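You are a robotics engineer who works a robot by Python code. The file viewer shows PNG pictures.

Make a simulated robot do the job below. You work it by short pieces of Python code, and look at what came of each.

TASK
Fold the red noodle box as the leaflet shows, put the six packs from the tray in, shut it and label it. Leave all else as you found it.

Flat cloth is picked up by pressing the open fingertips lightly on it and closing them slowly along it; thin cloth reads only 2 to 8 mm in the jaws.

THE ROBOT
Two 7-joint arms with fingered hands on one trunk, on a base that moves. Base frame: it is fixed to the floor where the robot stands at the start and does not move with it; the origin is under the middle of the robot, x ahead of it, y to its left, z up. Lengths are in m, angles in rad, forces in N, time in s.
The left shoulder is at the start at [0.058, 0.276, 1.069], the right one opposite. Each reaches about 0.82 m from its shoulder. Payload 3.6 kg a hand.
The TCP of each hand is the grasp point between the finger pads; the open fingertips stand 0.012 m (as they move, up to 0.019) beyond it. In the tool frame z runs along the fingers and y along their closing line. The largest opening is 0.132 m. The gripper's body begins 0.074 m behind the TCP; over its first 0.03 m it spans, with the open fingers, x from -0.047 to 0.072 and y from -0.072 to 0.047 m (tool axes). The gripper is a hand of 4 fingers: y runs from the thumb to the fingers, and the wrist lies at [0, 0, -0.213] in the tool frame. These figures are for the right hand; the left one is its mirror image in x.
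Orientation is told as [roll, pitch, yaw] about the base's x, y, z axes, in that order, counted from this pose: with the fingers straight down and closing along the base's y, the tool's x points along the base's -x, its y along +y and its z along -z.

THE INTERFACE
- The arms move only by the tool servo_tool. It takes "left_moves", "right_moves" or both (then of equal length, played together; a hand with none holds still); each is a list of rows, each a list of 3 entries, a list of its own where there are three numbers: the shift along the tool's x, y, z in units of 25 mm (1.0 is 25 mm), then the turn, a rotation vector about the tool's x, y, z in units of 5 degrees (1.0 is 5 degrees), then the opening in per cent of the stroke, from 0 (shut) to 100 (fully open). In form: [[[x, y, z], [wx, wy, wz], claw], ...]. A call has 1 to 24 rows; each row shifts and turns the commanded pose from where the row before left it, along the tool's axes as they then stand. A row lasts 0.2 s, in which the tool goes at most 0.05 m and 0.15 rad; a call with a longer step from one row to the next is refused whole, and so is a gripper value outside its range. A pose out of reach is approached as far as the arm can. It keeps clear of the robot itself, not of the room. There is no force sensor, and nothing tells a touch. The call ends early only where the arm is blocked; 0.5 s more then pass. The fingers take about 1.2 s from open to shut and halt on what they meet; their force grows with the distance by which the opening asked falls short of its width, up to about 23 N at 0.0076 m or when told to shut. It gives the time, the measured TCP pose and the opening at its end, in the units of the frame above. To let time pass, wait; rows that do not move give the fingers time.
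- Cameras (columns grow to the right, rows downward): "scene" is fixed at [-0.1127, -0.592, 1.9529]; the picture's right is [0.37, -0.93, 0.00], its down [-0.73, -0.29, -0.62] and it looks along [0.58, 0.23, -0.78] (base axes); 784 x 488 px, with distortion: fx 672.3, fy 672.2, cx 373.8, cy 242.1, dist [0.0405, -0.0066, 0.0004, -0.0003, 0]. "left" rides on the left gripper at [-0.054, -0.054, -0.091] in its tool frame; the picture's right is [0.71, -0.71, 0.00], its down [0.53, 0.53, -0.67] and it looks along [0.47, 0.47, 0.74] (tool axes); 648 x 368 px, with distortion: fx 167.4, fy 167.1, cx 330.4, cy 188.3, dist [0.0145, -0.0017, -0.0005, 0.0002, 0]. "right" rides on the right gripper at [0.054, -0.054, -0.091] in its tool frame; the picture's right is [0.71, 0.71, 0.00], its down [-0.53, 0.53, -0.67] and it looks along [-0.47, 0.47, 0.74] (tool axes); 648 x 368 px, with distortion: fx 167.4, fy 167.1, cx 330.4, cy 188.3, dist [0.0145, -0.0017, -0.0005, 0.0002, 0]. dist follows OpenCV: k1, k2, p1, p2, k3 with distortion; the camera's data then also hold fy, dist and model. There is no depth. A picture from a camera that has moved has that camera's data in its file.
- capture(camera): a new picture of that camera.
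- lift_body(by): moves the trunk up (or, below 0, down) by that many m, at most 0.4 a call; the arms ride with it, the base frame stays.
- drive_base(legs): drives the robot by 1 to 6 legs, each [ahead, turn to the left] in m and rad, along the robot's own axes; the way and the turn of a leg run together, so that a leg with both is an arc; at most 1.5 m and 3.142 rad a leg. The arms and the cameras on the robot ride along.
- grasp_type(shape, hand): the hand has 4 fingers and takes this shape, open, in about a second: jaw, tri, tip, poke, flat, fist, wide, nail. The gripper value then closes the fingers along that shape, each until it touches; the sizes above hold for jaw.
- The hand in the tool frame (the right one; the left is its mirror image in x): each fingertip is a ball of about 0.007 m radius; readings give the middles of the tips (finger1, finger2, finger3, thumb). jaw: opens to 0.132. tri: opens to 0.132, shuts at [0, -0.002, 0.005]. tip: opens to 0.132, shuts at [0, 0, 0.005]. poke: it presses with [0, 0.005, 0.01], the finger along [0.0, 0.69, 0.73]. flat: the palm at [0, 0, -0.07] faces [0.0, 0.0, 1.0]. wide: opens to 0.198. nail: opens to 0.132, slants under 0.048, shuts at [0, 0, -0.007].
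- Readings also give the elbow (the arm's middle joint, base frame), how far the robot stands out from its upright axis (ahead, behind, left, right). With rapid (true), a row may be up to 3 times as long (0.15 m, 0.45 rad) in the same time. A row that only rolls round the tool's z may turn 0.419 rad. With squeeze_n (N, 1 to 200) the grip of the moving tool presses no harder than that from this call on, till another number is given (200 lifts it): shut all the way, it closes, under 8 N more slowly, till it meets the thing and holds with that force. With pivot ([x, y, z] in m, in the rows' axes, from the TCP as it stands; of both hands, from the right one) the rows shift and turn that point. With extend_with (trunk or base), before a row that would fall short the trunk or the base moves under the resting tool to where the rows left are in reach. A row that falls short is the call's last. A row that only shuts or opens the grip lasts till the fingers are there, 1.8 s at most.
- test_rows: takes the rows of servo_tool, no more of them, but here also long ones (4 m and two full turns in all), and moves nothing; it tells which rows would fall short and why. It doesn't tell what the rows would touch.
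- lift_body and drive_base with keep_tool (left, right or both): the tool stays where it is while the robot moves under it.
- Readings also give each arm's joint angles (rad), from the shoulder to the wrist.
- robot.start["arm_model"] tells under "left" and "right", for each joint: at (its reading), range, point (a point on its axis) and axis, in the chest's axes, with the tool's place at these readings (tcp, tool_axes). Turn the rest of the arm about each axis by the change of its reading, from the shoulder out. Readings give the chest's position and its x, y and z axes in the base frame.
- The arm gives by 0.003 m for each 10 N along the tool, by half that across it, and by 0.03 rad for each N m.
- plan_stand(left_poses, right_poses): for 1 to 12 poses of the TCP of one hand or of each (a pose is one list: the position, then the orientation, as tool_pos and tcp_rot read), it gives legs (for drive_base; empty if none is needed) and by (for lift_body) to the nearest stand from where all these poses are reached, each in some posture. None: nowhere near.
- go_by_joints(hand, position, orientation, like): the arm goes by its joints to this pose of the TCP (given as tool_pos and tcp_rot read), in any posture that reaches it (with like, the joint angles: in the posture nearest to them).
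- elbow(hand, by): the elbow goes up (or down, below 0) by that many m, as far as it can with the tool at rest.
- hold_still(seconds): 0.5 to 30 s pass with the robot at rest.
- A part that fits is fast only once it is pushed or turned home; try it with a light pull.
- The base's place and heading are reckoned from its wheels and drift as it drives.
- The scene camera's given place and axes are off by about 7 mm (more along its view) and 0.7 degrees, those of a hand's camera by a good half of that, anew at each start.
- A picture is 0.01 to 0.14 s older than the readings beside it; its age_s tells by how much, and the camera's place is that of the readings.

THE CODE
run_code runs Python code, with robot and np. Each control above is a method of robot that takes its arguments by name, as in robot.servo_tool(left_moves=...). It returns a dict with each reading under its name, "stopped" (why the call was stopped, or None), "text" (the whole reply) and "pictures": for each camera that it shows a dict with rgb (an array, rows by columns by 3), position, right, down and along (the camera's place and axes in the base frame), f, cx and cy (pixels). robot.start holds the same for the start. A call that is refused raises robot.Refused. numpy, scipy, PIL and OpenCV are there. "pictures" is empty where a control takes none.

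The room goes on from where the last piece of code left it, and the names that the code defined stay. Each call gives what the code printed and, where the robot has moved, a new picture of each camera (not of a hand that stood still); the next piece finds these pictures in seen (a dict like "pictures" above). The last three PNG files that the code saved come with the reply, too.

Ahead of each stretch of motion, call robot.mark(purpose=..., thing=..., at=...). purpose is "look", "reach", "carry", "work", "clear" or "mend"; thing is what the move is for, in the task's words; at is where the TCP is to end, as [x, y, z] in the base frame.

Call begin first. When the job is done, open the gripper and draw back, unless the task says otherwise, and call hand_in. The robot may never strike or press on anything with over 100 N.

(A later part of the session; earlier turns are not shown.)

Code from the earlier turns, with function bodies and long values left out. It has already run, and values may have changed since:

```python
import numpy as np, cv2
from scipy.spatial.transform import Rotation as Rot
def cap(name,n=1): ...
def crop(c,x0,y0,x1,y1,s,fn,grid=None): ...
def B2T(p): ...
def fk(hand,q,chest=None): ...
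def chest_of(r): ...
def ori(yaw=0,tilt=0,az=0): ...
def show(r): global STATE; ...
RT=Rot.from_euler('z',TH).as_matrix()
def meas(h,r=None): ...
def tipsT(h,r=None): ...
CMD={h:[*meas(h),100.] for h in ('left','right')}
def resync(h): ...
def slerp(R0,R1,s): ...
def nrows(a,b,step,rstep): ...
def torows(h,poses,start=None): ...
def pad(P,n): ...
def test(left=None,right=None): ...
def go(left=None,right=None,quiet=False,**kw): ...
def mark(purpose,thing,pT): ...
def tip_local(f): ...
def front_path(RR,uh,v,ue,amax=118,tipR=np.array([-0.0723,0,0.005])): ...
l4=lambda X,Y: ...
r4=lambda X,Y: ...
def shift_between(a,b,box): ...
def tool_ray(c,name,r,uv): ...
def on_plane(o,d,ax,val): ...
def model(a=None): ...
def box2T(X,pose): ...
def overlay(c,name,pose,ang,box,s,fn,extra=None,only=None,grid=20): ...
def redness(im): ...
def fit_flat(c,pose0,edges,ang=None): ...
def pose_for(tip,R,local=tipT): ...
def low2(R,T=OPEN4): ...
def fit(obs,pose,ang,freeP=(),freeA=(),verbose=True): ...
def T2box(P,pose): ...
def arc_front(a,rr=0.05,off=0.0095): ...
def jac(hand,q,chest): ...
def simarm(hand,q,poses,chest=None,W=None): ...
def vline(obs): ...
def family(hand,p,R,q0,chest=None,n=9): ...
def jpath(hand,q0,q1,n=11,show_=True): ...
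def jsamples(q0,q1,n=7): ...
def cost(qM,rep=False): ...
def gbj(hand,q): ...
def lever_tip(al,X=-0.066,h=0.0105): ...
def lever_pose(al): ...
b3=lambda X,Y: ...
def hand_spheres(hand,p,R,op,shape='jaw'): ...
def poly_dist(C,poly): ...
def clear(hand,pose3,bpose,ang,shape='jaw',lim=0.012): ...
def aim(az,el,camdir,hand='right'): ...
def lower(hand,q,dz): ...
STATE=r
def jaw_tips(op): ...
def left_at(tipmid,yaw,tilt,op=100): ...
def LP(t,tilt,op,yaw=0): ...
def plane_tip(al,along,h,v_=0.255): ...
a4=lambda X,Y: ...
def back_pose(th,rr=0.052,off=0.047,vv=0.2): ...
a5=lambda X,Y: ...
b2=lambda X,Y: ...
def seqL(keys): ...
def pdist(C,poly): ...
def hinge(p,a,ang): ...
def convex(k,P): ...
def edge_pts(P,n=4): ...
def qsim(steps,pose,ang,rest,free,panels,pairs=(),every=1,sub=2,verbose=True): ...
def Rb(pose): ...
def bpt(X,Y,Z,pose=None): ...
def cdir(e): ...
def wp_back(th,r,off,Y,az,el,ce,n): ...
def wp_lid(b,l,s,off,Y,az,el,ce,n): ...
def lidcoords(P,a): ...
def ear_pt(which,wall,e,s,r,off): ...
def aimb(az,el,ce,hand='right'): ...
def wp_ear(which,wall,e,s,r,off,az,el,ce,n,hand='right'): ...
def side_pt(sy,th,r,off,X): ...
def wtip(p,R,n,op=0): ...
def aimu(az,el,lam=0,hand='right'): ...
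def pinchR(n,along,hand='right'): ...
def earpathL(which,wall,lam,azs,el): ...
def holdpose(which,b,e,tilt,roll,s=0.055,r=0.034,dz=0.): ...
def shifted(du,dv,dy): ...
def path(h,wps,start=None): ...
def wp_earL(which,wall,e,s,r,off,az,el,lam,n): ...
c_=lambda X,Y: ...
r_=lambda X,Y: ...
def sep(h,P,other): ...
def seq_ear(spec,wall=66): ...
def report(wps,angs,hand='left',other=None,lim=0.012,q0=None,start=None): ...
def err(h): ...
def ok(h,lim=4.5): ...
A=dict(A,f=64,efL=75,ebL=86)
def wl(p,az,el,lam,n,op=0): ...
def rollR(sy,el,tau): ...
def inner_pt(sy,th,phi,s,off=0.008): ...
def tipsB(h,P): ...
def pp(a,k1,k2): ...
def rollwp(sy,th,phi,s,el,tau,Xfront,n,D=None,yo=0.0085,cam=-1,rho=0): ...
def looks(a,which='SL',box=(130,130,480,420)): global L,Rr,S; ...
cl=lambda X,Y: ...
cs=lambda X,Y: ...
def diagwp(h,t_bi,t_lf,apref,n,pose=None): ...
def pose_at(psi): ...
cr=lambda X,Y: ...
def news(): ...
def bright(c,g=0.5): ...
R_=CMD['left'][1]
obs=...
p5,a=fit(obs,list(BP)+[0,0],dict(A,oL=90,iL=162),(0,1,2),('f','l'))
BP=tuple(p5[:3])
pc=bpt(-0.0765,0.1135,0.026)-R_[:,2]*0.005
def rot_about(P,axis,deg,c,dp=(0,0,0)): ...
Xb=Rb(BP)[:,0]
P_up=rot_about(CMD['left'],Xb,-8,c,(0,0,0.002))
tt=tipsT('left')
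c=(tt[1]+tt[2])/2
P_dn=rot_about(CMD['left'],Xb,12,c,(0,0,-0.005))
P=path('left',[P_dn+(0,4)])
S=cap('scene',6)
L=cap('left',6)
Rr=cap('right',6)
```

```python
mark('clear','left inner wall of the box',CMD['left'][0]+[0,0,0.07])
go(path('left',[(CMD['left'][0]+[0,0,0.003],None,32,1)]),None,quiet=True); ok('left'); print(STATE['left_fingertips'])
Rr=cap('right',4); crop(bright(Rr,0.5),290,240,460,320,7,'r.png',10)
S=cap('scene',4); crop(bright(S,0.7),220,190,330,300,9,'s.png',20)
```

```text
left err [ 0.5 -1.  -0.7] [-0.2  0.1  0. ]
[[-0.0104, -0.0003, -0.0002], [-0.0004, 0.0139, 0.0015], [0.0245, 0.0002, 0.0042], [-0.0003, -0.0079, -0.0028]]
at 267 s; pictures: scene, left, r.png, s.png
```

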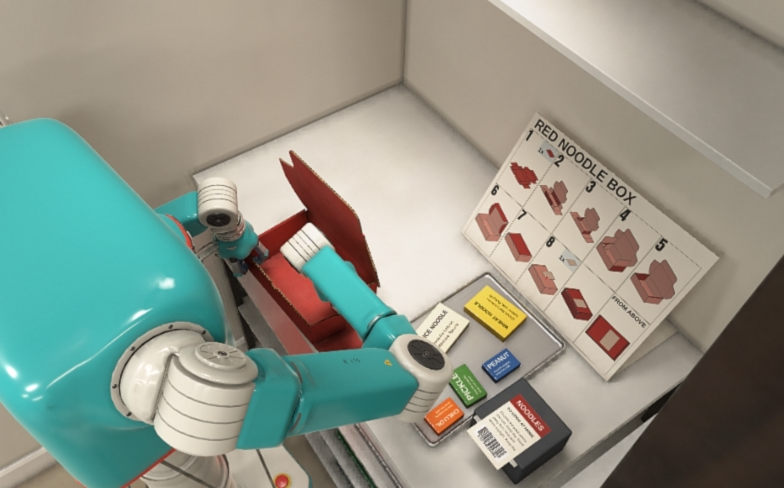

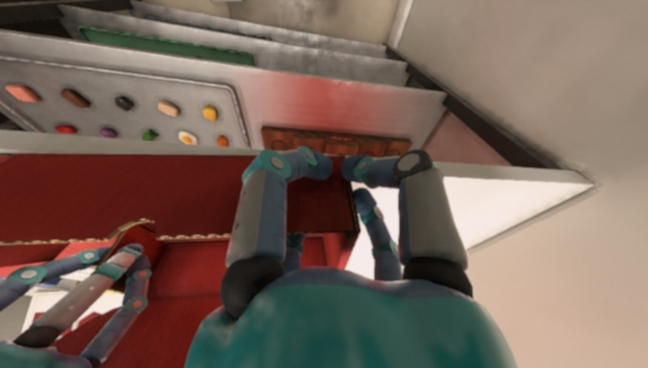

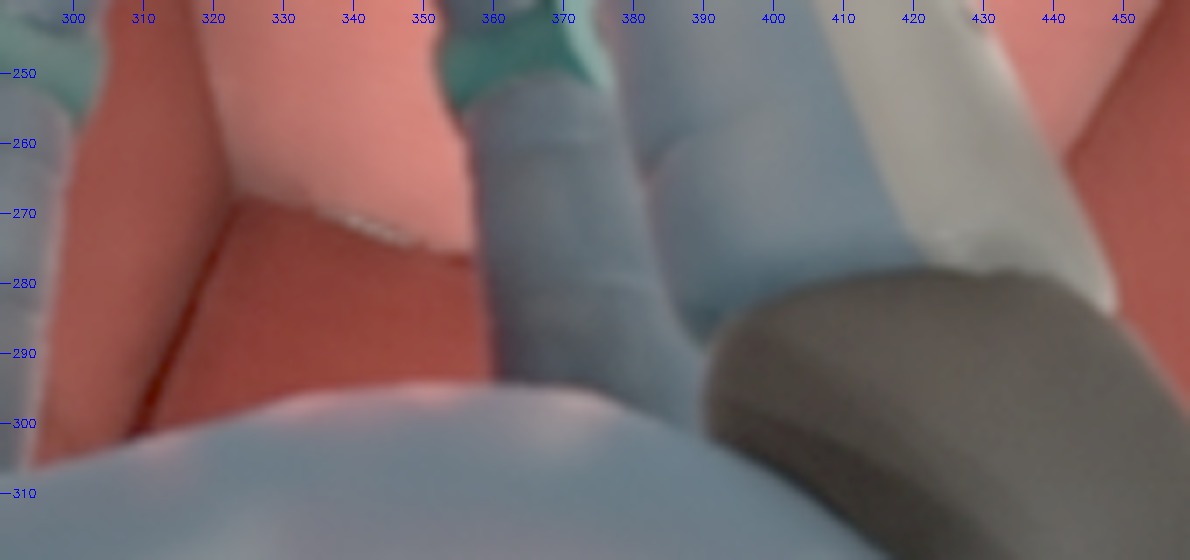

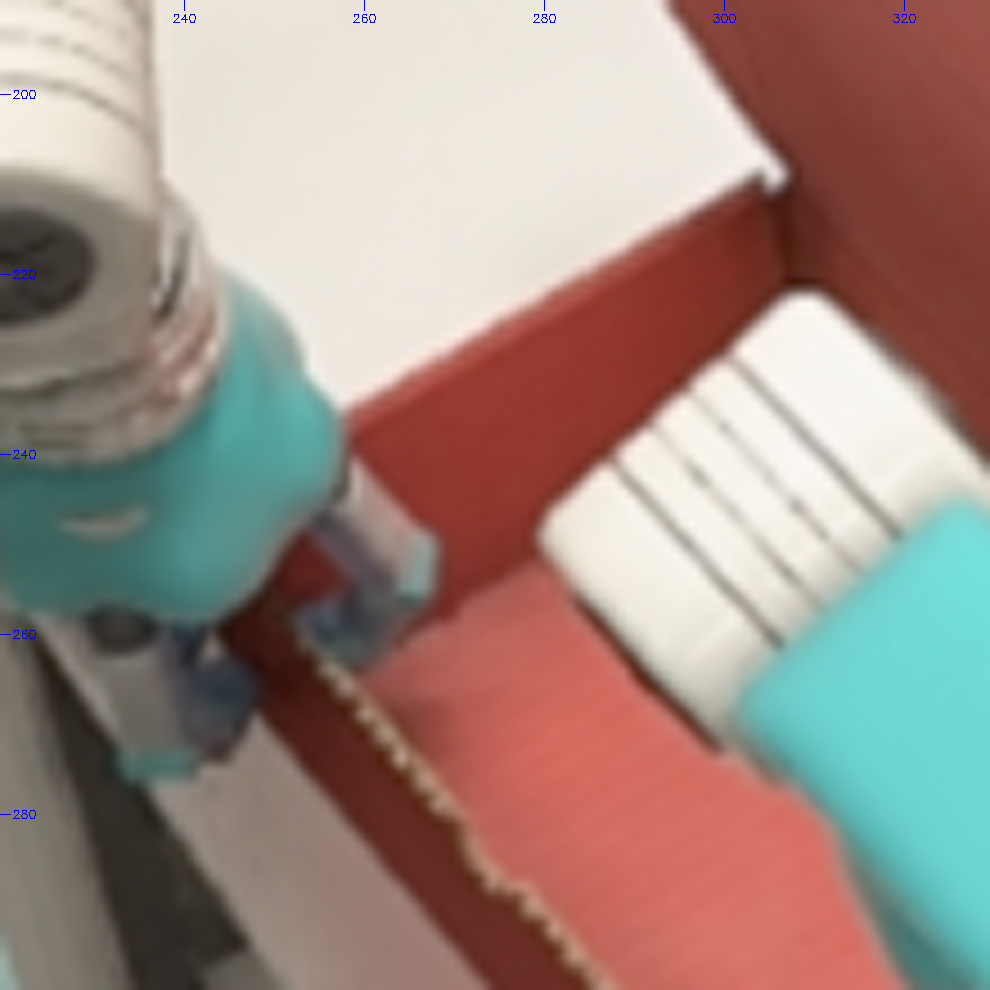

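```python
go(path('left',[(None,None,36,1)]),None,quiet=True); ok('left'); print(STATE['left_fingertips'],STATE['clock'])
Rr=cap('right',4); crop(bright(Rr,0.5),290,240,460,320,7,'r.png',10)
S=cap('scene',4); crop(bright(S,0.7),220,190,330,300,9,'s.png',20)
```

```text
left err [ 1.  -0.6  0.7] [-0.1  0.2 -0.1]
[[-0.0312, 0.0001, 0.0056], [-0.0003, 0.0297, 0.0039], [0.0297, 0.0006, 0.0063], [0.0001, -0.0299, 0.005]] 268.4
at 268 s; pictures: scene, left, r.png, s.png
```

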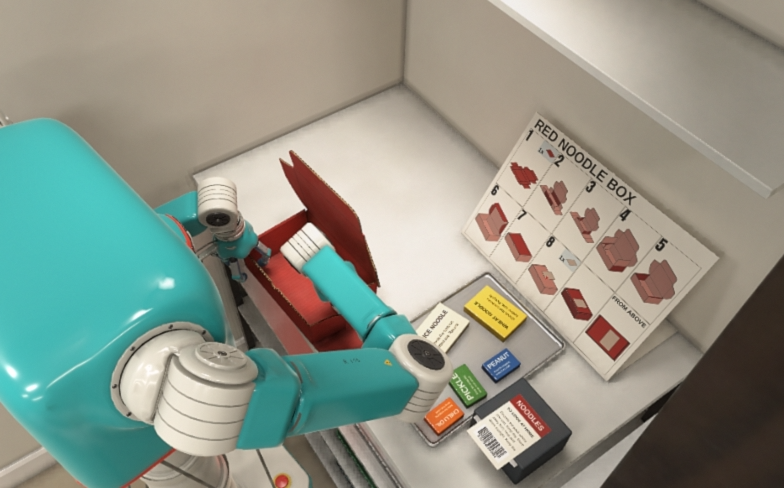

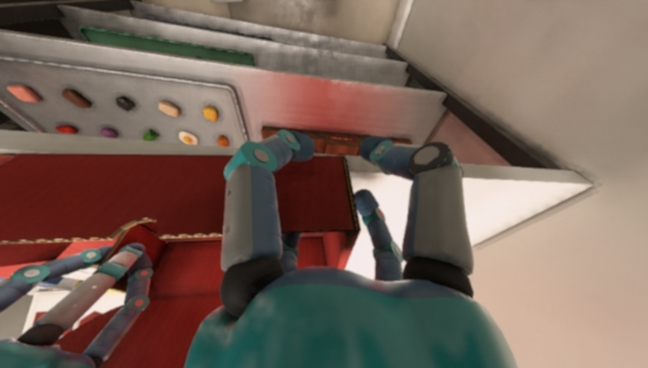

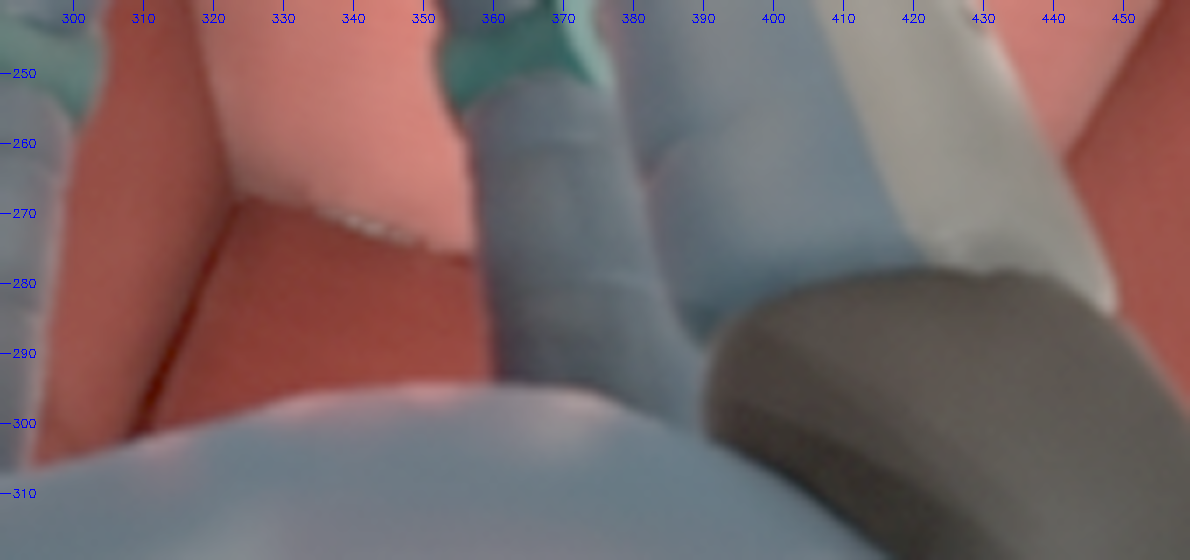

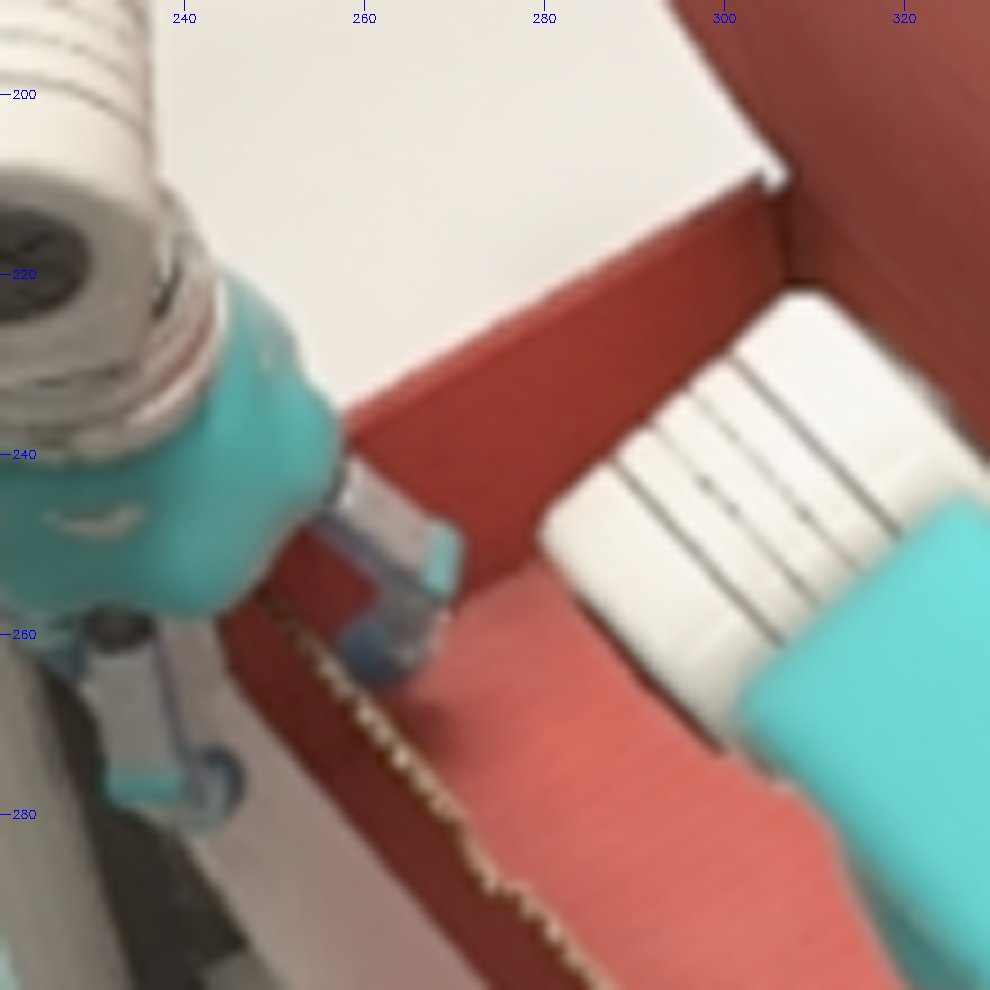

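```python
S=cap('scene',4); L=cap('left',4); Rr=cap('right',4); S42,L42,R42=S,L,Rr
A.update(f=94,oL=90,iL=180,efL=90,ebL=90,b=84,l=19,oR=22,efR=84,ebR=95,dR=22)
BP=(0.571,0.158,4.0)
overlay(S,'scene',BP,A,(130,130,480,420),3,'s.png'); overlay(L,'left',BP,A,(0,0,648,368),2,'l.png'); overlay(Rr,'right',BP,A,(0,0,648,368),2,'r.png')
```

```text
at 268 s; pictures: s.png, l.png, r.png
```

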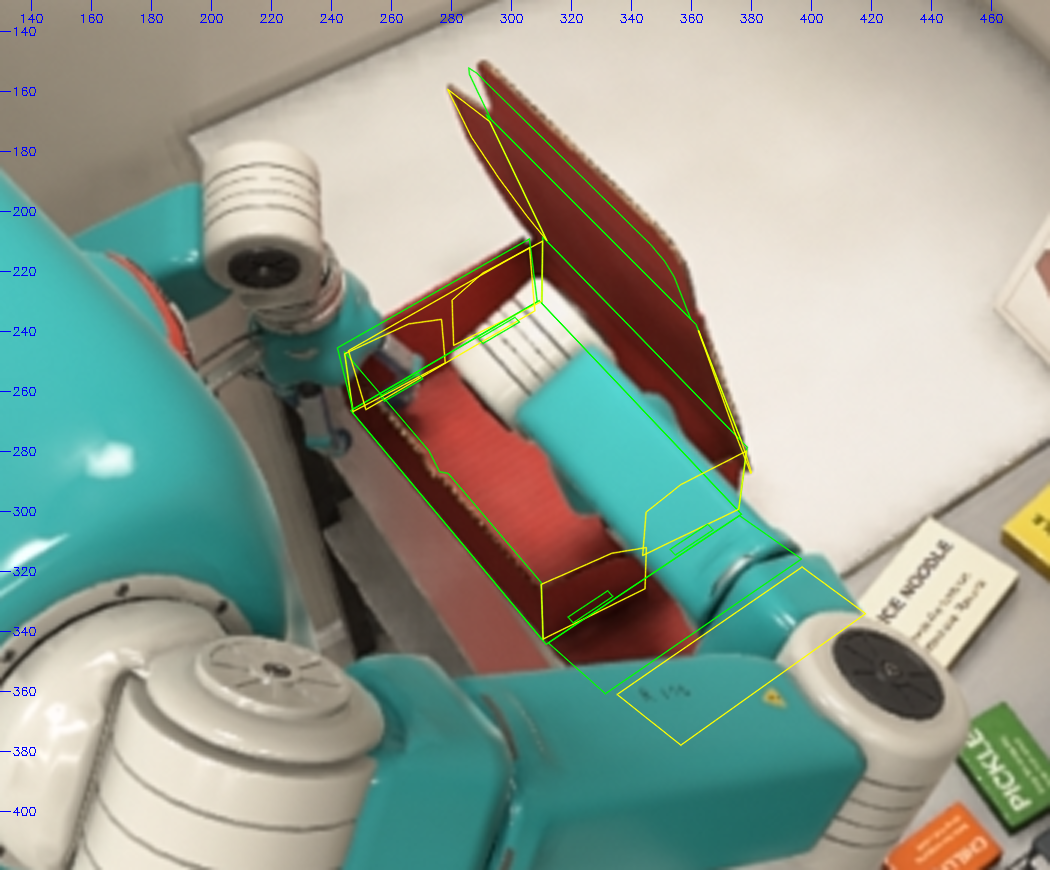

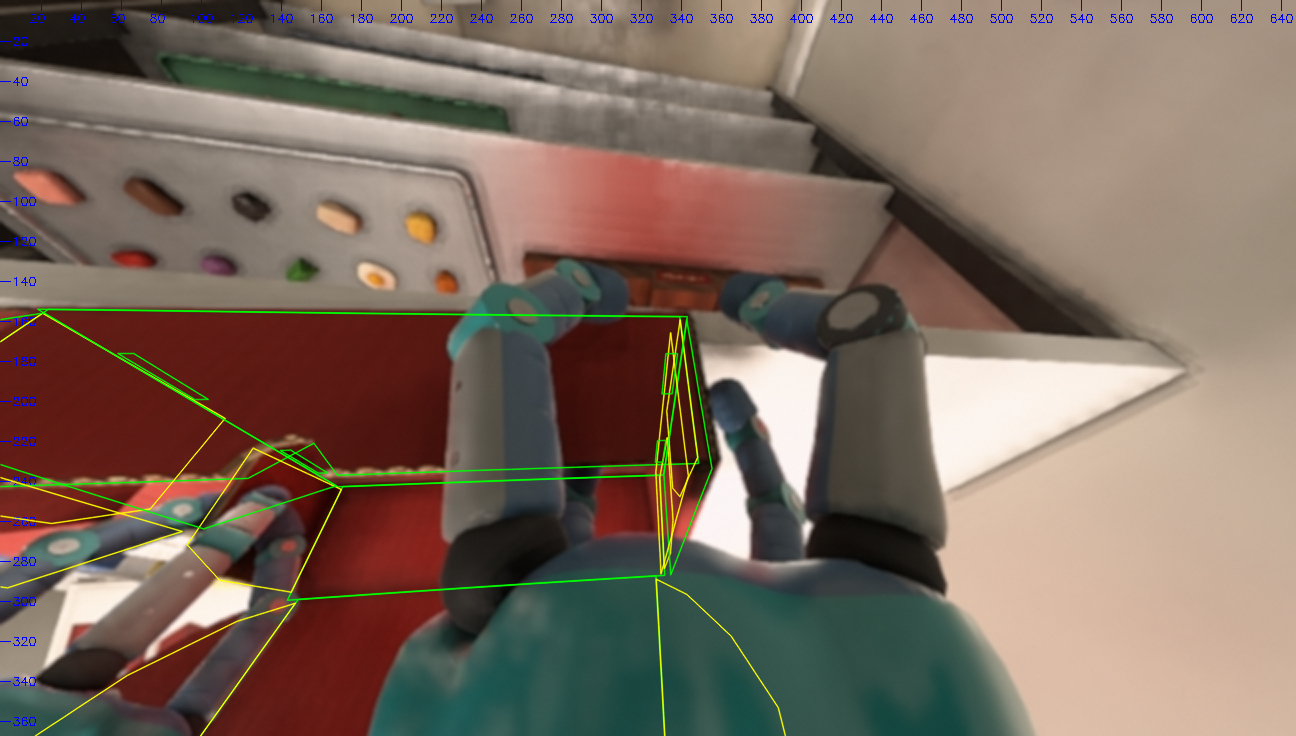

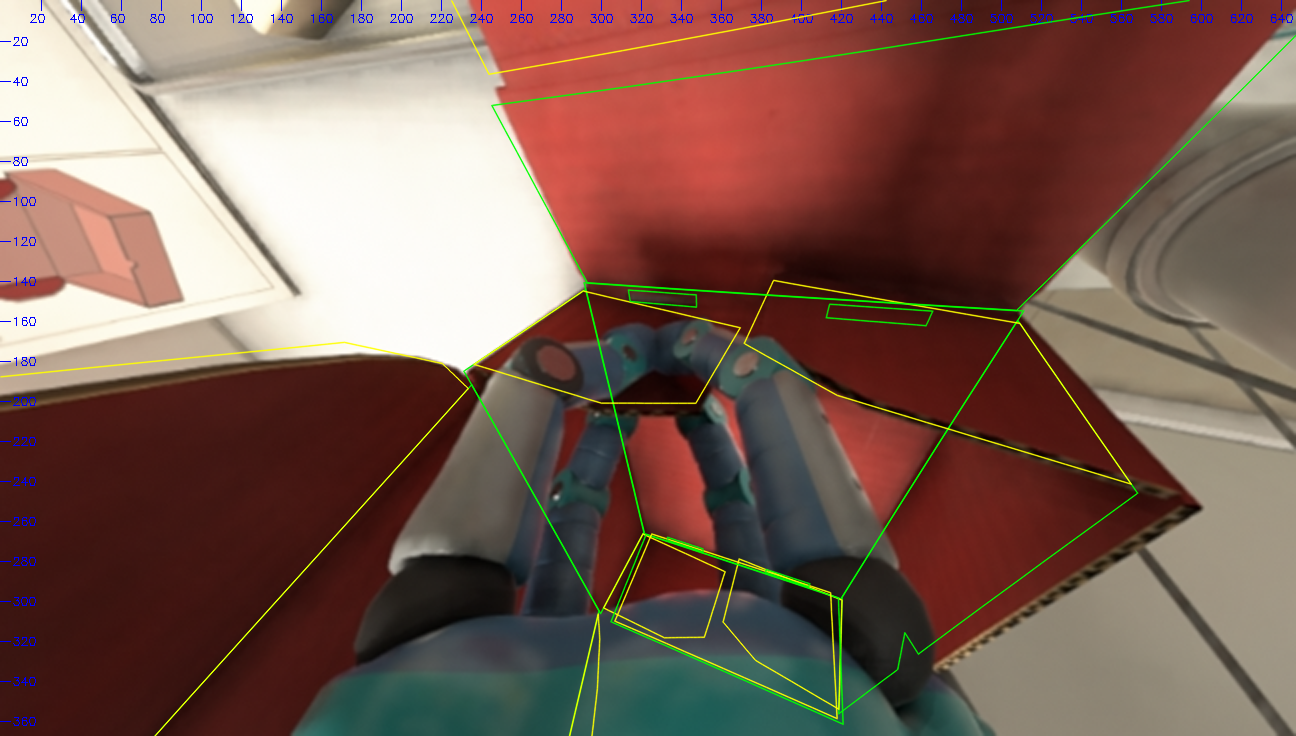

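```python
BP=(0.570,0.158,4.3); A.update(f=91.5,oR=21)
def vR(h,back=0,left=0,cam=(-1,0,0)):
    """near-vertical hand whose body leans back (+X) and left (+Y) by so many degrees; cam: box-frame side of the camera"""
    z=Rb(BP)@np.array([-np.tan(np.radians(back)),-np.tan(np.radians(left)),-1.]); z/=np.linalg.norm(z)
    return aim(np.degrees(np.arctan2(z[1],z[0])),np.degrees(-np.arcsin(z[2])),Rb(BP)@np.array(cam,float),h)
Rp=vR('left',7,3)
tipL=T2box(CMD['left'][0]+CMD['left'][1][:,2]*0.005,BP); print(tipL)
WL=[wtip((tipL[0],tipL[1],0.090),vR('left',-8,2),2,36),wtip((-0.030,0.058,0.085),vR('left',-5,4),2,0),wtip((-0.020,0.052,0.030),vR('left',-3,4),2,0),wtip((0.036,0.050,0.018),Rp,4,0),wtip((0.036,0.050,-0.001),Rp,2,0)]
a=dict(A,b=82)
P,sa=report(WL,[a]*5,lim=0.012,other=holdpose('ebR',84,95,31,0)+(0,))
test(P)
out=qsim([[('left',p,'jaw')] for p in P[-8:]],BP,a,dict(a),['l','t'],['l','t','dL'])
for l in (19,5,0,-3): print(l,[round(min(pp(dict(a,l=l,oR=th,iR=ph),'iR',k) for k in('dR','l'))*1000) for th,ph in ((60,0),(70,5),(80,12),(88,25),(90,40),(90,60),(90,80))])
```

```text
[-0.0809539   0.10940796  0.02528436]
1 tip [-0.081  0.109  0.09 ] q [ 0.15  0.03 -0.5   2.21  0.08 -2.17 -0.27] elb [0.242 0.367 0.974] {} 0.115
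3 tip [-0.03   0.058  0.085] q [ 0.31 -0.09 -0.46  1.93  0.1  -2.11 -0.24] elb [0.293 0.333 0.992] {} 0.07
5 tip [-0.02   0.052  0.03 ] q [ 0.29 -0.08 -0.47  1.75  0.11 -1.95 -0.26] elb [0.286 0.334 0.989] {} 0.059
9 tip [0.036 0.05  0.018] q [ 0.56 -0.13 -0.32  1.31  0.2  -1.92 -0.31] elb [0.36  0.324 1.029] {'base': 'f3 9', 'b': 'f3 7', 'l': 'neck -41', 't': 'wrist -48', 'dL': 'wrist -1', 'table': 'f3 11'} 0.075
11 tip [ 0.036  0.05  -0.001] q [ 0.55 -0.13 -0.32  1.26  0.2  -1.86 -0.32] elb [0.358 0.324 1.027] {'base': 'f1 -8', 'b': 'f3 5', 'l': 'wrist -50', 't': 'wrist -52', 'dL': 'wrist -9', 'table': 'f3 -8'} 0.077
left 12 every row is in reach
left 
0 {'l': 19, 't': 0} []
1 {'l': 19, 't': 0} []
2 {'l': 19, 't': 0} []
3 {'l': 13, 't': -1} ['t/l:wrist']
4 {'l': 6, 't': -2} ['t/l:wrist']
5 {'l': -3, 't': 0} ['l/l:body', 't/l:wrist']
6 {'l': -6, 't': 0} ['l/l:body']
7 {'l': -13, 't': 0} ['l/l:body']
19 [23, 0, 0, 4, 6, 9, 11]
5 [25, 0, 8, 11, 12, 13, 13]
0 [26, 5, 9, 12, 13, 13, 14]
-3 [27, 8, 10, 13, 13, 14, 14]
at 268 s; pictures: scene
```

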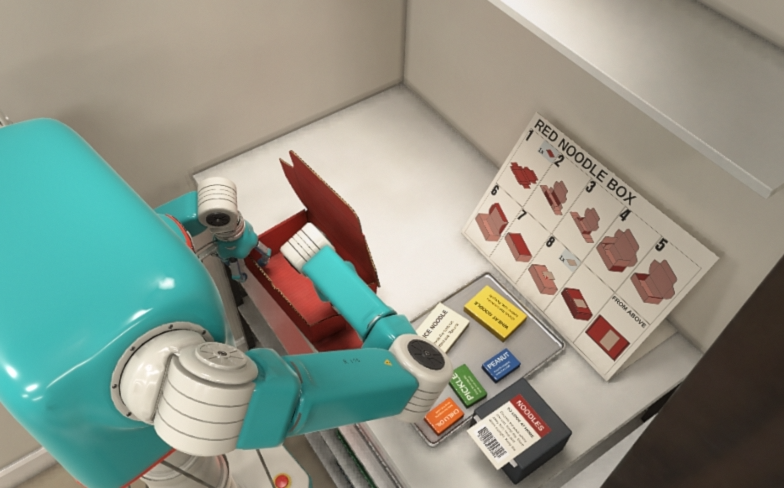

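```python
def wr(p,az,el,lam,n,op=0): return wtip(p,aimu(az,el,lam,'right'),n,op)
def rollc(sy,th,phi,s,el,tau,Xc,n,D=None,yo=0.0085,dz=0):
    """all four fingers on the side wall; the leading (front) inner tip on the inner wall"""
    h='left' if sy>0 else 'right'; a,xp,o=rollR(sy,el,tau); t=inner_pt(sy,th,phi,s)
    if D is None: D=(0.116+yo-abs(t[1]))/abs(o[1])
    c=t+xp*D/2+o*D/2; c[0]=Xc; c[2]+=dz
    R=pinchR(-xp,a,h); return (bpt(*c)-R[:,2]*0.005,R,float((D/2**.5-0.007)/0.066*100),n)
pR,RR,_=CMD['right']
WRo=[(pR+[0,0,0.002],RR,26,1),(pR+[0,0,0.002]-RR[:,2]*0.055+Rb(BP)@[-0.006,0,0],RR,26,2)]
print(T2box(WRo[1][0],BP))
WRa=[wr((-0.055,-0.165,0.115),25,58,20,3,10),wr((-0.100,-0.245,0.085),46,32,-55,3,0),wr((-0.095,-0.268,0.034),52,21,-90,3,0)]
WRb=[wr((-0.058,-0.238,0.029),52,20,-90,2),wr((-0.050,-0.226,0.042),54,20,-90,2),wr((-0.034,-0.208,0.066),62,20,-90,2,10),wr((-0.020,-0.182,0.078),72,20,-90,2,35)]
RWr=[rollc(-1,78,12,0.042,24,13,-0.012,2,D=0.062),rollc(-1,88,40,0.045,35,10,-0.010,3,D=0.065),rollc(-1,90,64,0.046,47,8,-0.010,2),rollc(-1,90,90,0.046,60,6,-0.010,3),rollc(-1,90,118,0.046,73,4,-0.010,3),rollc(-1,90,140,0.046,82,2,-0.010,3),rollc(-1,90,160,0.046,88,2,-0.010,3)]
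a2=dict(a,l=-2)
P,sa=report(WRo+WRa+WRb+RWr,[a]*2+[a2]*5+[dict(a2,oR=t,iR=i) for t,i in ((45,0),(62,0),(78,12),(88,40),(90,64),(90,90),(90,118),(90,140),(90,160))],'right',other=WL[-1][:3],lim=0.012)
test(None,P)
for p in path('right',WRo+WRa): print(clear('right',p,BP,a,lim=0.010),end='')
```

```text
[ 0.00116614 -0.10103352  0.0943932 ]
0 tip [ 0.028 -0.105  0.038] q [ 0.89  0.43 -1.29  1.81  0.6  -1.62 -0.71] elb [ 0.526 -0.224  1.107] {'efR': 'f1 -5', 'ebR': 'f1 6'} 0.069
2 tip [ 0.003 -0.101  0.09 ] q [ 0.93  0.44 -1.24  1.97  0.67 -1.79 -0.64] elb [ 0.535 -0.221  1.119] {} 0.073
14 tip [-0.055 -0.165  0.115] q [ 1.26  0.83 -1.83  2.49  0.38 -1.37 -1.77] elb [ 0.562 -0.303  1.242] {} 0.174
26 tip [-0.1   -0.245  0.085] q [ 1.32  0.84 -2.77  2.4  -0.99 -1.41 -2.6 ] elb [ 0.556 -0.319  1.249] {} 0.276
31 tip [-0.095 -0.268  0.034] q [ 1.16  0.71 -2.86  2.03 -1.25 -1.56 -2.99] elb [ 0.549 -0.303  1.191] {} 0.293
33 tip [-0.058 -0.238  0.029] q [ 1.21  0.66 -2.78  1.97 -1.17 -1.49 -2.93] elb [ 0.558 -0.282  1.197] {'iR': 'f1 -7', 'table': 'f3 8'} 0.252
35 tip [-0.05  -0.226  0.042] q [ 1.27  0.65 -2.78  2.   -1.17 -1.46 -2.93] elb [ 0.565 -0.274  1.213] {'iR': 'f2 -6'} 0.239
37 tip [-0.034 -0.208  0.066] q [ 1.41  0.64 -2.83  2.01 -1.25 -1.37 -2.84] elb [ 0.578 -0.257  1.251] {'iR': 'f1 -10'} 0.216
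39 tip [-0.02  -0.182  0.078] q [ 1.51  0.58 -2.85  1.94 -1.36 -1.29 -2.71] elb [ 0.585 -0.23   1.276] {'iR': 'f1 -8'} 0.184
41 tip [-0.012 -0.158  0.089] q [ 1.61  0.52 -2.85  1.96 -1.33 -1.21 -2.76] elb [ 0.588 -0.203  1.303] {'iR': 'f1 -0'} 0.155
44 tip [-0.01  -0.118  0.091] q [ 1.77  0.4  -2.8   2.02 -1.14 -1.   -2.76] elb [ 0.583 -0.15   1.343] {'efR': 'f4 7', 'oR': 'f4 6', 'iR': 'f1 -0'} 0.107
46 tip [-0.01  -0.103  0.081] q [ 1.9   0.28 -2.77  2.03 -0.99 -0.8  -2.74] elb [ 0.569 -0.102  1.37 ] {'efR': 'f4 -0', 'oR': 'f4 -0', 'iR': 'f1 -1'} 0.084
49 tip [-0.01  -0.097  0.067] q [ 1.99  0.15 -2.74  1.99 -0.88 -0.57 -2.66] elb [ 0.547 -0.056  1.386] {'efR': 'f4 -0', 'oR': 'f4 -0', 'iR': 'f1 -0'} 0.071
52 tip [-0.01  -0.096  0.05 ] q [ 2.04  0.05 -2.69  1.9  -0.86 -0.28 -2.56] elb [ 0.53  -0.025  1.387] {'efR': 'f4 -1', 'ebR': 'f3 10', 'oR': 'f4 0', 'iR': 'f1 -0'} 0.07
55 tip [-0.01  -0.099  0.037] q [ 2.01  0.04 -2.62  1.81 -0.9  -0.02 -2.52] elb [ 0.531 -0.023  1.379] {'efR': 'f4 -1', 'ebR': 'f3 9', 'oR': 'f4 -0', 'iR': 'f1 -1'} 0.069
58 tip [-0.01  -0.105  0.029] q [ 2.01 -0.01 -2.62  1.76 -0.88  0.1  -2.5 ] elb [ 0.526 -0.011  1.371] {'efR': 'f4 -2', 'ebR': 'f3 10', 'oR': 'f4 -0', 'iR': 'f1 -1'} 0.076
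right 59 right hand would fall short: row 8, 9, 10, 11, 20, 21, 22, 23, 24 (row 8: joint 3, 4 at its end (1 is at the shoulder); short by 0.02 m and 0.332 rad; another posture of the arm reaches the last pose; with extend_with the robot looks for a place from which the rows are in reach)
right 
{'efR': 'f1 -5', 'ebR': 'f1 6'}{'efR': 'f1 3', 'ebR': 'f4 7'}{}{}{}{}{}{}{}{}{}{}{}{}{}{}{}{}{}{}{}{}{}{}{}{}{}{}{}{}{}{}
at 268 s; pictures: scene
```

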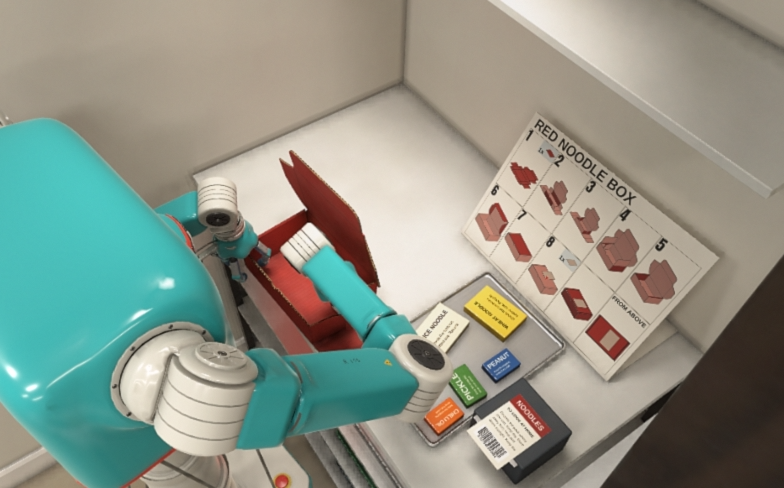

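```python
chest=chest_of(STATE)
def fkT(h,q,chest=None):
    o=fk(h,np.array(q,float),chest or chest_of(STATE)); return B2T(o[0]),RT.T@o[1],B2T(o[2][3])
print([x.round(3) for x in fkT('right',STATE['right_joint angles'])][::2],meas('right')[0].round(3))
def ik(h,P,q0,n=25):
    p0,R0,_=fkT(h,q0); return simarm(h,q0,path(h,[(P[0],P[1],0,n)],(p0,R0,0)))[-1]
Pl=(bpt(-0.012,-0.108,0.125),RR)
qa=simarm('right',STATE['right_joint angles'],path('right',WRo+[(Pl[0],RR,10,2)]))[-1][0]; print(qa.round(2))
for tgt in (wr((-0.105,-0.270,0.060),52,24,-90,3),wr((-0.10,-0.26,0.10),50,28,-90,3)):
  for seed in ([-0.35,-0.05,0.2,1.8,1.4,-1.3,-1.1],[-0.3,0.2,-0.1,1.9,1.2,-1.3,-1.1]):
    qb,e=ik('right',tgt,seed); print('target',qb.round(2),e.round(3))
    for s in np.linspace(0,1,9):
        p,R,e=fkT('right',qa+(qb-qa)*s); print('  ',T2box(p,BP).round(3),(Rb(BP).T@R[:,2]).round(2),e.round(2),clear('right',(p,R,5),BP,a,lim=0.025),sep('right',(p,R,5),WL[-1][:3]))
```

```text
[array([0.603, 0.053, 0.886]), array([ 0.525, -0.226,  1.107])] [0.604 0.055 0.884]
[ 0.95  0.46 -1.19  2.08  0.72 -1.88 -0.6 ]
target [-0.6  -0.06  0.29  2.17  1.28 -1.32 -0.62] [ 0.099 -0.198  1.006]
   [-0.012 -0.108  0.125] [ 0.34 -0.07 -0.94] [ 0.54 -0.22  1.13] {} 0.092
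   [-0.053 -0.073  0.116] [ 0.13  0.14 -0.98] [ 0.5  -0.23  1.08] {} 0.086
   [-0.08  -0.049  0.121] [-0.04  0.36 -0.93] [ 0.46 -0.23  1.04] {} 0.075
   [-0.089 -0.039  0.131] [-0.13  0.57 -0.81] [ 0.4  -0.23  1.  ] {} 0.075
   [-0.085 -0.047  0.137] [-0.12  0.75 -0.65] [ 0.34 -0.23  0.98] {} 0.083
   [-0.075 -0.076  0.134] [-0.02  0.86 -0.5 ] [ 0.28 -0.23  0.97] {} 0.105
   [-0.068 -0.125  0.118] [ 0.16  0.9  -0.4 ] [ 0.22 -0.22  0.97] {} 0.15
   [-0.076 -0.193  0.092] [ 0.37  0.85 -0.37] [ 0.16 -0.21  0.98] {'iR': 'f3 19'} 0.214
   [-0.108 -0.274  0.062] [ 0.56  0.72 -0.41] [ 0.1  -0.2   1.01] {} 0.298
target [-0.63  0.06  0.21  2.17  1.33 -1.19 -0.58] [ 0.091 -0.234  1.013]
   [-0.012 -0.108  0.125] [ 0.34 -0.07 -0.94] [ 0.54 -0.22  1.13] {} 0.092
   [-0.054 -0.077  0.111] [ 0.12  0.14 -0.98] [ 0.5  -0.23  1.08] {} 0.088
   [-0.083 -0.055  0.111] [-0.05  0.36 -0.93] [ 0.46 -0.24  1.04] {} 0.08
   [-0.095 -0.045  0.118] [-0.14  0.57 -0.81] [ 0.4  -0.24  1.  ] {} 0.08
   [-0.094 -0.052  0.124] [-0.13  0.74 -0.65] [ 0.34 -0.25  0.98] {} 0.089
   [-0.084 -0.079  0.122] [-0.03  0.86 -0.51] [ 0.28 -0.25  0.97] {} 0.108
   [-0.077 -0.126  0.109] [ 0.15  0.9  -0.41] [ 0.21 -0.25  0.97] {} 0.152
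   [-0.082 -0.193  0.087] [ 0.37  0.85 -0.37] [ 0.15 -0.24  0.99] {'iR': 'f3 14'} 0.216
   [-0.108 -0.274  0.062] [ 0.56  0.72 -0.41] [ 0.09 -0.23  1.01] {} 0.298
target [-0.6  -0.09  0.26  2.37  1.12 -1.37 -0.4 ] [ 0.101 -0.19   1.005]
   [-0.012 -0.108  0.125] [ 0.34 -0.07 -0.94] [ 0.54 -0.22  1.13] {} 0.092
   [-0.055 -0.071  0.121] [ 0.15  0.15 -0.98] [ 0.5  -0.23  1.08] {} 0.088
   [-0.083 -0.046  0.131] [ 0.    0.38 -0.93] [ 0.46 -0.23  1.04] {} 0.077
   [-0.093 -0.036  0.146] [-0.07  0.58 -0.81] [ 0.4  -0.23  1.  ] {} 0.079
   [-0.089 -0.045  0.158] [-0.05  0.74 -0.67] [ 0.34 -0.23  0.98] {} 0.089
   [-0.078 -0.075  0.159] [ 0.05  0.84 -0.54] [ 0.28 -0.22  0.97] {} 0.112
   [-0.07  -0.123  0.148] [ 0.22  0.87 -0.45] [ 0.22 -0.21  0.97] {} 0.153
   [-0.076 -0.188  0.127] [ 0.4   0.81 -0.42] [ 0.16 -0.2   0.98] {} 0.212
   [-0.103 -0.263  0.102] [ 0.57  0.68 -0.47] [ 0.1  -0.19  1.01] {} 0.288
target [-0.62  0.03  0.19  2.37  1.14 -1.25 -0.34] [ 0.093 -0.225  1.011]
   [-0.012 -0.108  0.125] [ 0.34 -0.07 -0.94] [ 0.54 -0.22  1.13] {} 0.092
   [-0.055 -0.075  0.117] [ 0.15  0.15 -0.98] [ 0.5  -0.23  1.08] {} 0.09
   [-0.084 -0.052  0.122] [-0.    0.37 -0.93] [ 0.46 -0.24  1.04] {} 0.081
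   [-0.096 -0.043  0.134] [-0.07  0.57 -0.82] [ 0.4  -0.24  1.  ] {} 0.083
   [-0.094 -0.051  0.144] [-0.06  0.74 -0.67] [ 0.34 -0.24  0.98] {} 0.092
   [-0.084 -0.079  0.147] [ 0.05  0.84 -0.55] [ 0.28 -0.24  0.97] {} 0.113
   [-0.077 -0.125  0.139] [ 0.21  0.86 -0.46] [ 0.21 -0.24  0.97] {} 0.154
   [-0.081 -0.188  0.122] [ 0.4   0.81 -0.43] [ 0.15 -0.24  0.99] {} 0.213
   [-0.103 -0.263  0.102] [ 0.57  0.68 -0.47] [ 0.09 -0.22  1.01] {} 0.288
at 268 s; pictures: none, as the robot has not moved
```

```python
mark('clear','right back ear of the box',Pl[0])
go(None,path('right',[(None,None,24,1)]),quiet=True)
PL=path('left',[wtip((tipL[0],tipL[1],0.095),vR('left',-12,2),3,36),wtip((-0.06,0.085,0.095),vR('left',-10,4),2,0)])
PR=path('right',[(pR+[0,0,0.002]-RR[:,2]*0.055+Rb(BP)@[-0.004,0.002,0],RR,24,3),(bpt(-0.012,-0.108,0.128),RR,0,2)])
go(PL,PR,quiet=True); ok('left'); ok('right')
tg=wr((-0.085,-0.250,0.118),55,19,-90,3)
qb,e=ik('right',tg,[-0.55,0.05,0.2,2.2,1.2,-1.25,-0.5]); qa=np.array(STATE['right_joint angles']); print(qa,qb.round(2))
for s in np.linspace(0,1,9):
    p,R,e=fkT('right',qa+(qb-qa)*s); print('  ',T2box(p,BP).round(3),e.round(2),clear('right',(p,R,5),BP,a,lim=0.03),sep('right',(p,R,5),CMD['left']))
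looks(a,'SLR')
```

```text
STOPPED: stopped in row 2 (left hand): the arm was blocked; the commanded pose is now the measured one
left p [0.4808 0.2586 0.8809] z [ 0.14  0.07 -0.99] y [ 0.78 -0.62  0.07] open 0.0471 elb [0.387 0.524 1.113] q [ 0.82  0.63 -1.34  2.11  0.75 -1.62  0.77]
right p [0.6024 0.0557 0.889 ] z [ 0.35 -0.05 -0.94] y [-0.64  0.72 -0.27] open 0.0306 elb [ 0.527 -0.223  1.107] q [ 0.89  0.44 -1.28  1.84  0.6  -1.65 -0.69]
chest [0.195 0.08  1.277] t 272.5
left joints allow a turn about the tool's z of [4.887, -3.491]
right joints allow a turn about the tool's z of [3.316, -3.142]
stopped in row 2 (left hand) the arm was blocked; the commanded pose is now the measured one
left err [-22.1  20.1 -61.3] [7.1 2.  2.5]
right err [ 36.2   6.3 -81.3] [ 0.1 -0.2 -0.3]
[ 0.888  0.44  -1.285  1.836  0.6   -1.646 -0.693] [-0.55  0.04  0.23  2.29  1.34 -1.28 -0.44]
   [ 0.024 -0.106  0.047] [ 0.53 -0.22  1.11] {'efR': 'f1 -1', 'ebR': 'f1 -3', 'dR': 'f4 22'} 0.088
   [-0.029 -0.066  0.047] [ 0.49 -0.23  1.06] {'f': 'f1 1', 'efR': 'f1 14', 'ebR': 'f4 18'} 0.083
   [-0.064 -0.039  0.062] [ 0.45 -0.23  1.03] {'f': 'f1 -8', 'efR': 'f4 25'} 0.063
   [-0.08  -0.028  0.086] [ 0.4  -0.24  1.  ] {'f': 'f4 2'} 0.057
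   [-0.08  -0.037  0.108] [ 0.34 -0.24  0.98] {'f': 'f4 22'} 0.072
   [-0.072 -0.067  0.123] [ 0.29 -0.24  0.97] {} 0.103
   [-0.065 -0.116  0.128] [ 0.23 -0.24  0.97] {} 0.152
   [-0.068 -0.18   0.126] [ 0.17 -0.24  0.98] {} 0.215
   [-0.088 -0.254  0.12 ] [ 0.12 -0.23  1.  ] {} 0.287
at 273 s; pictures: scene, right, left, s.png, l.png, r.png
```

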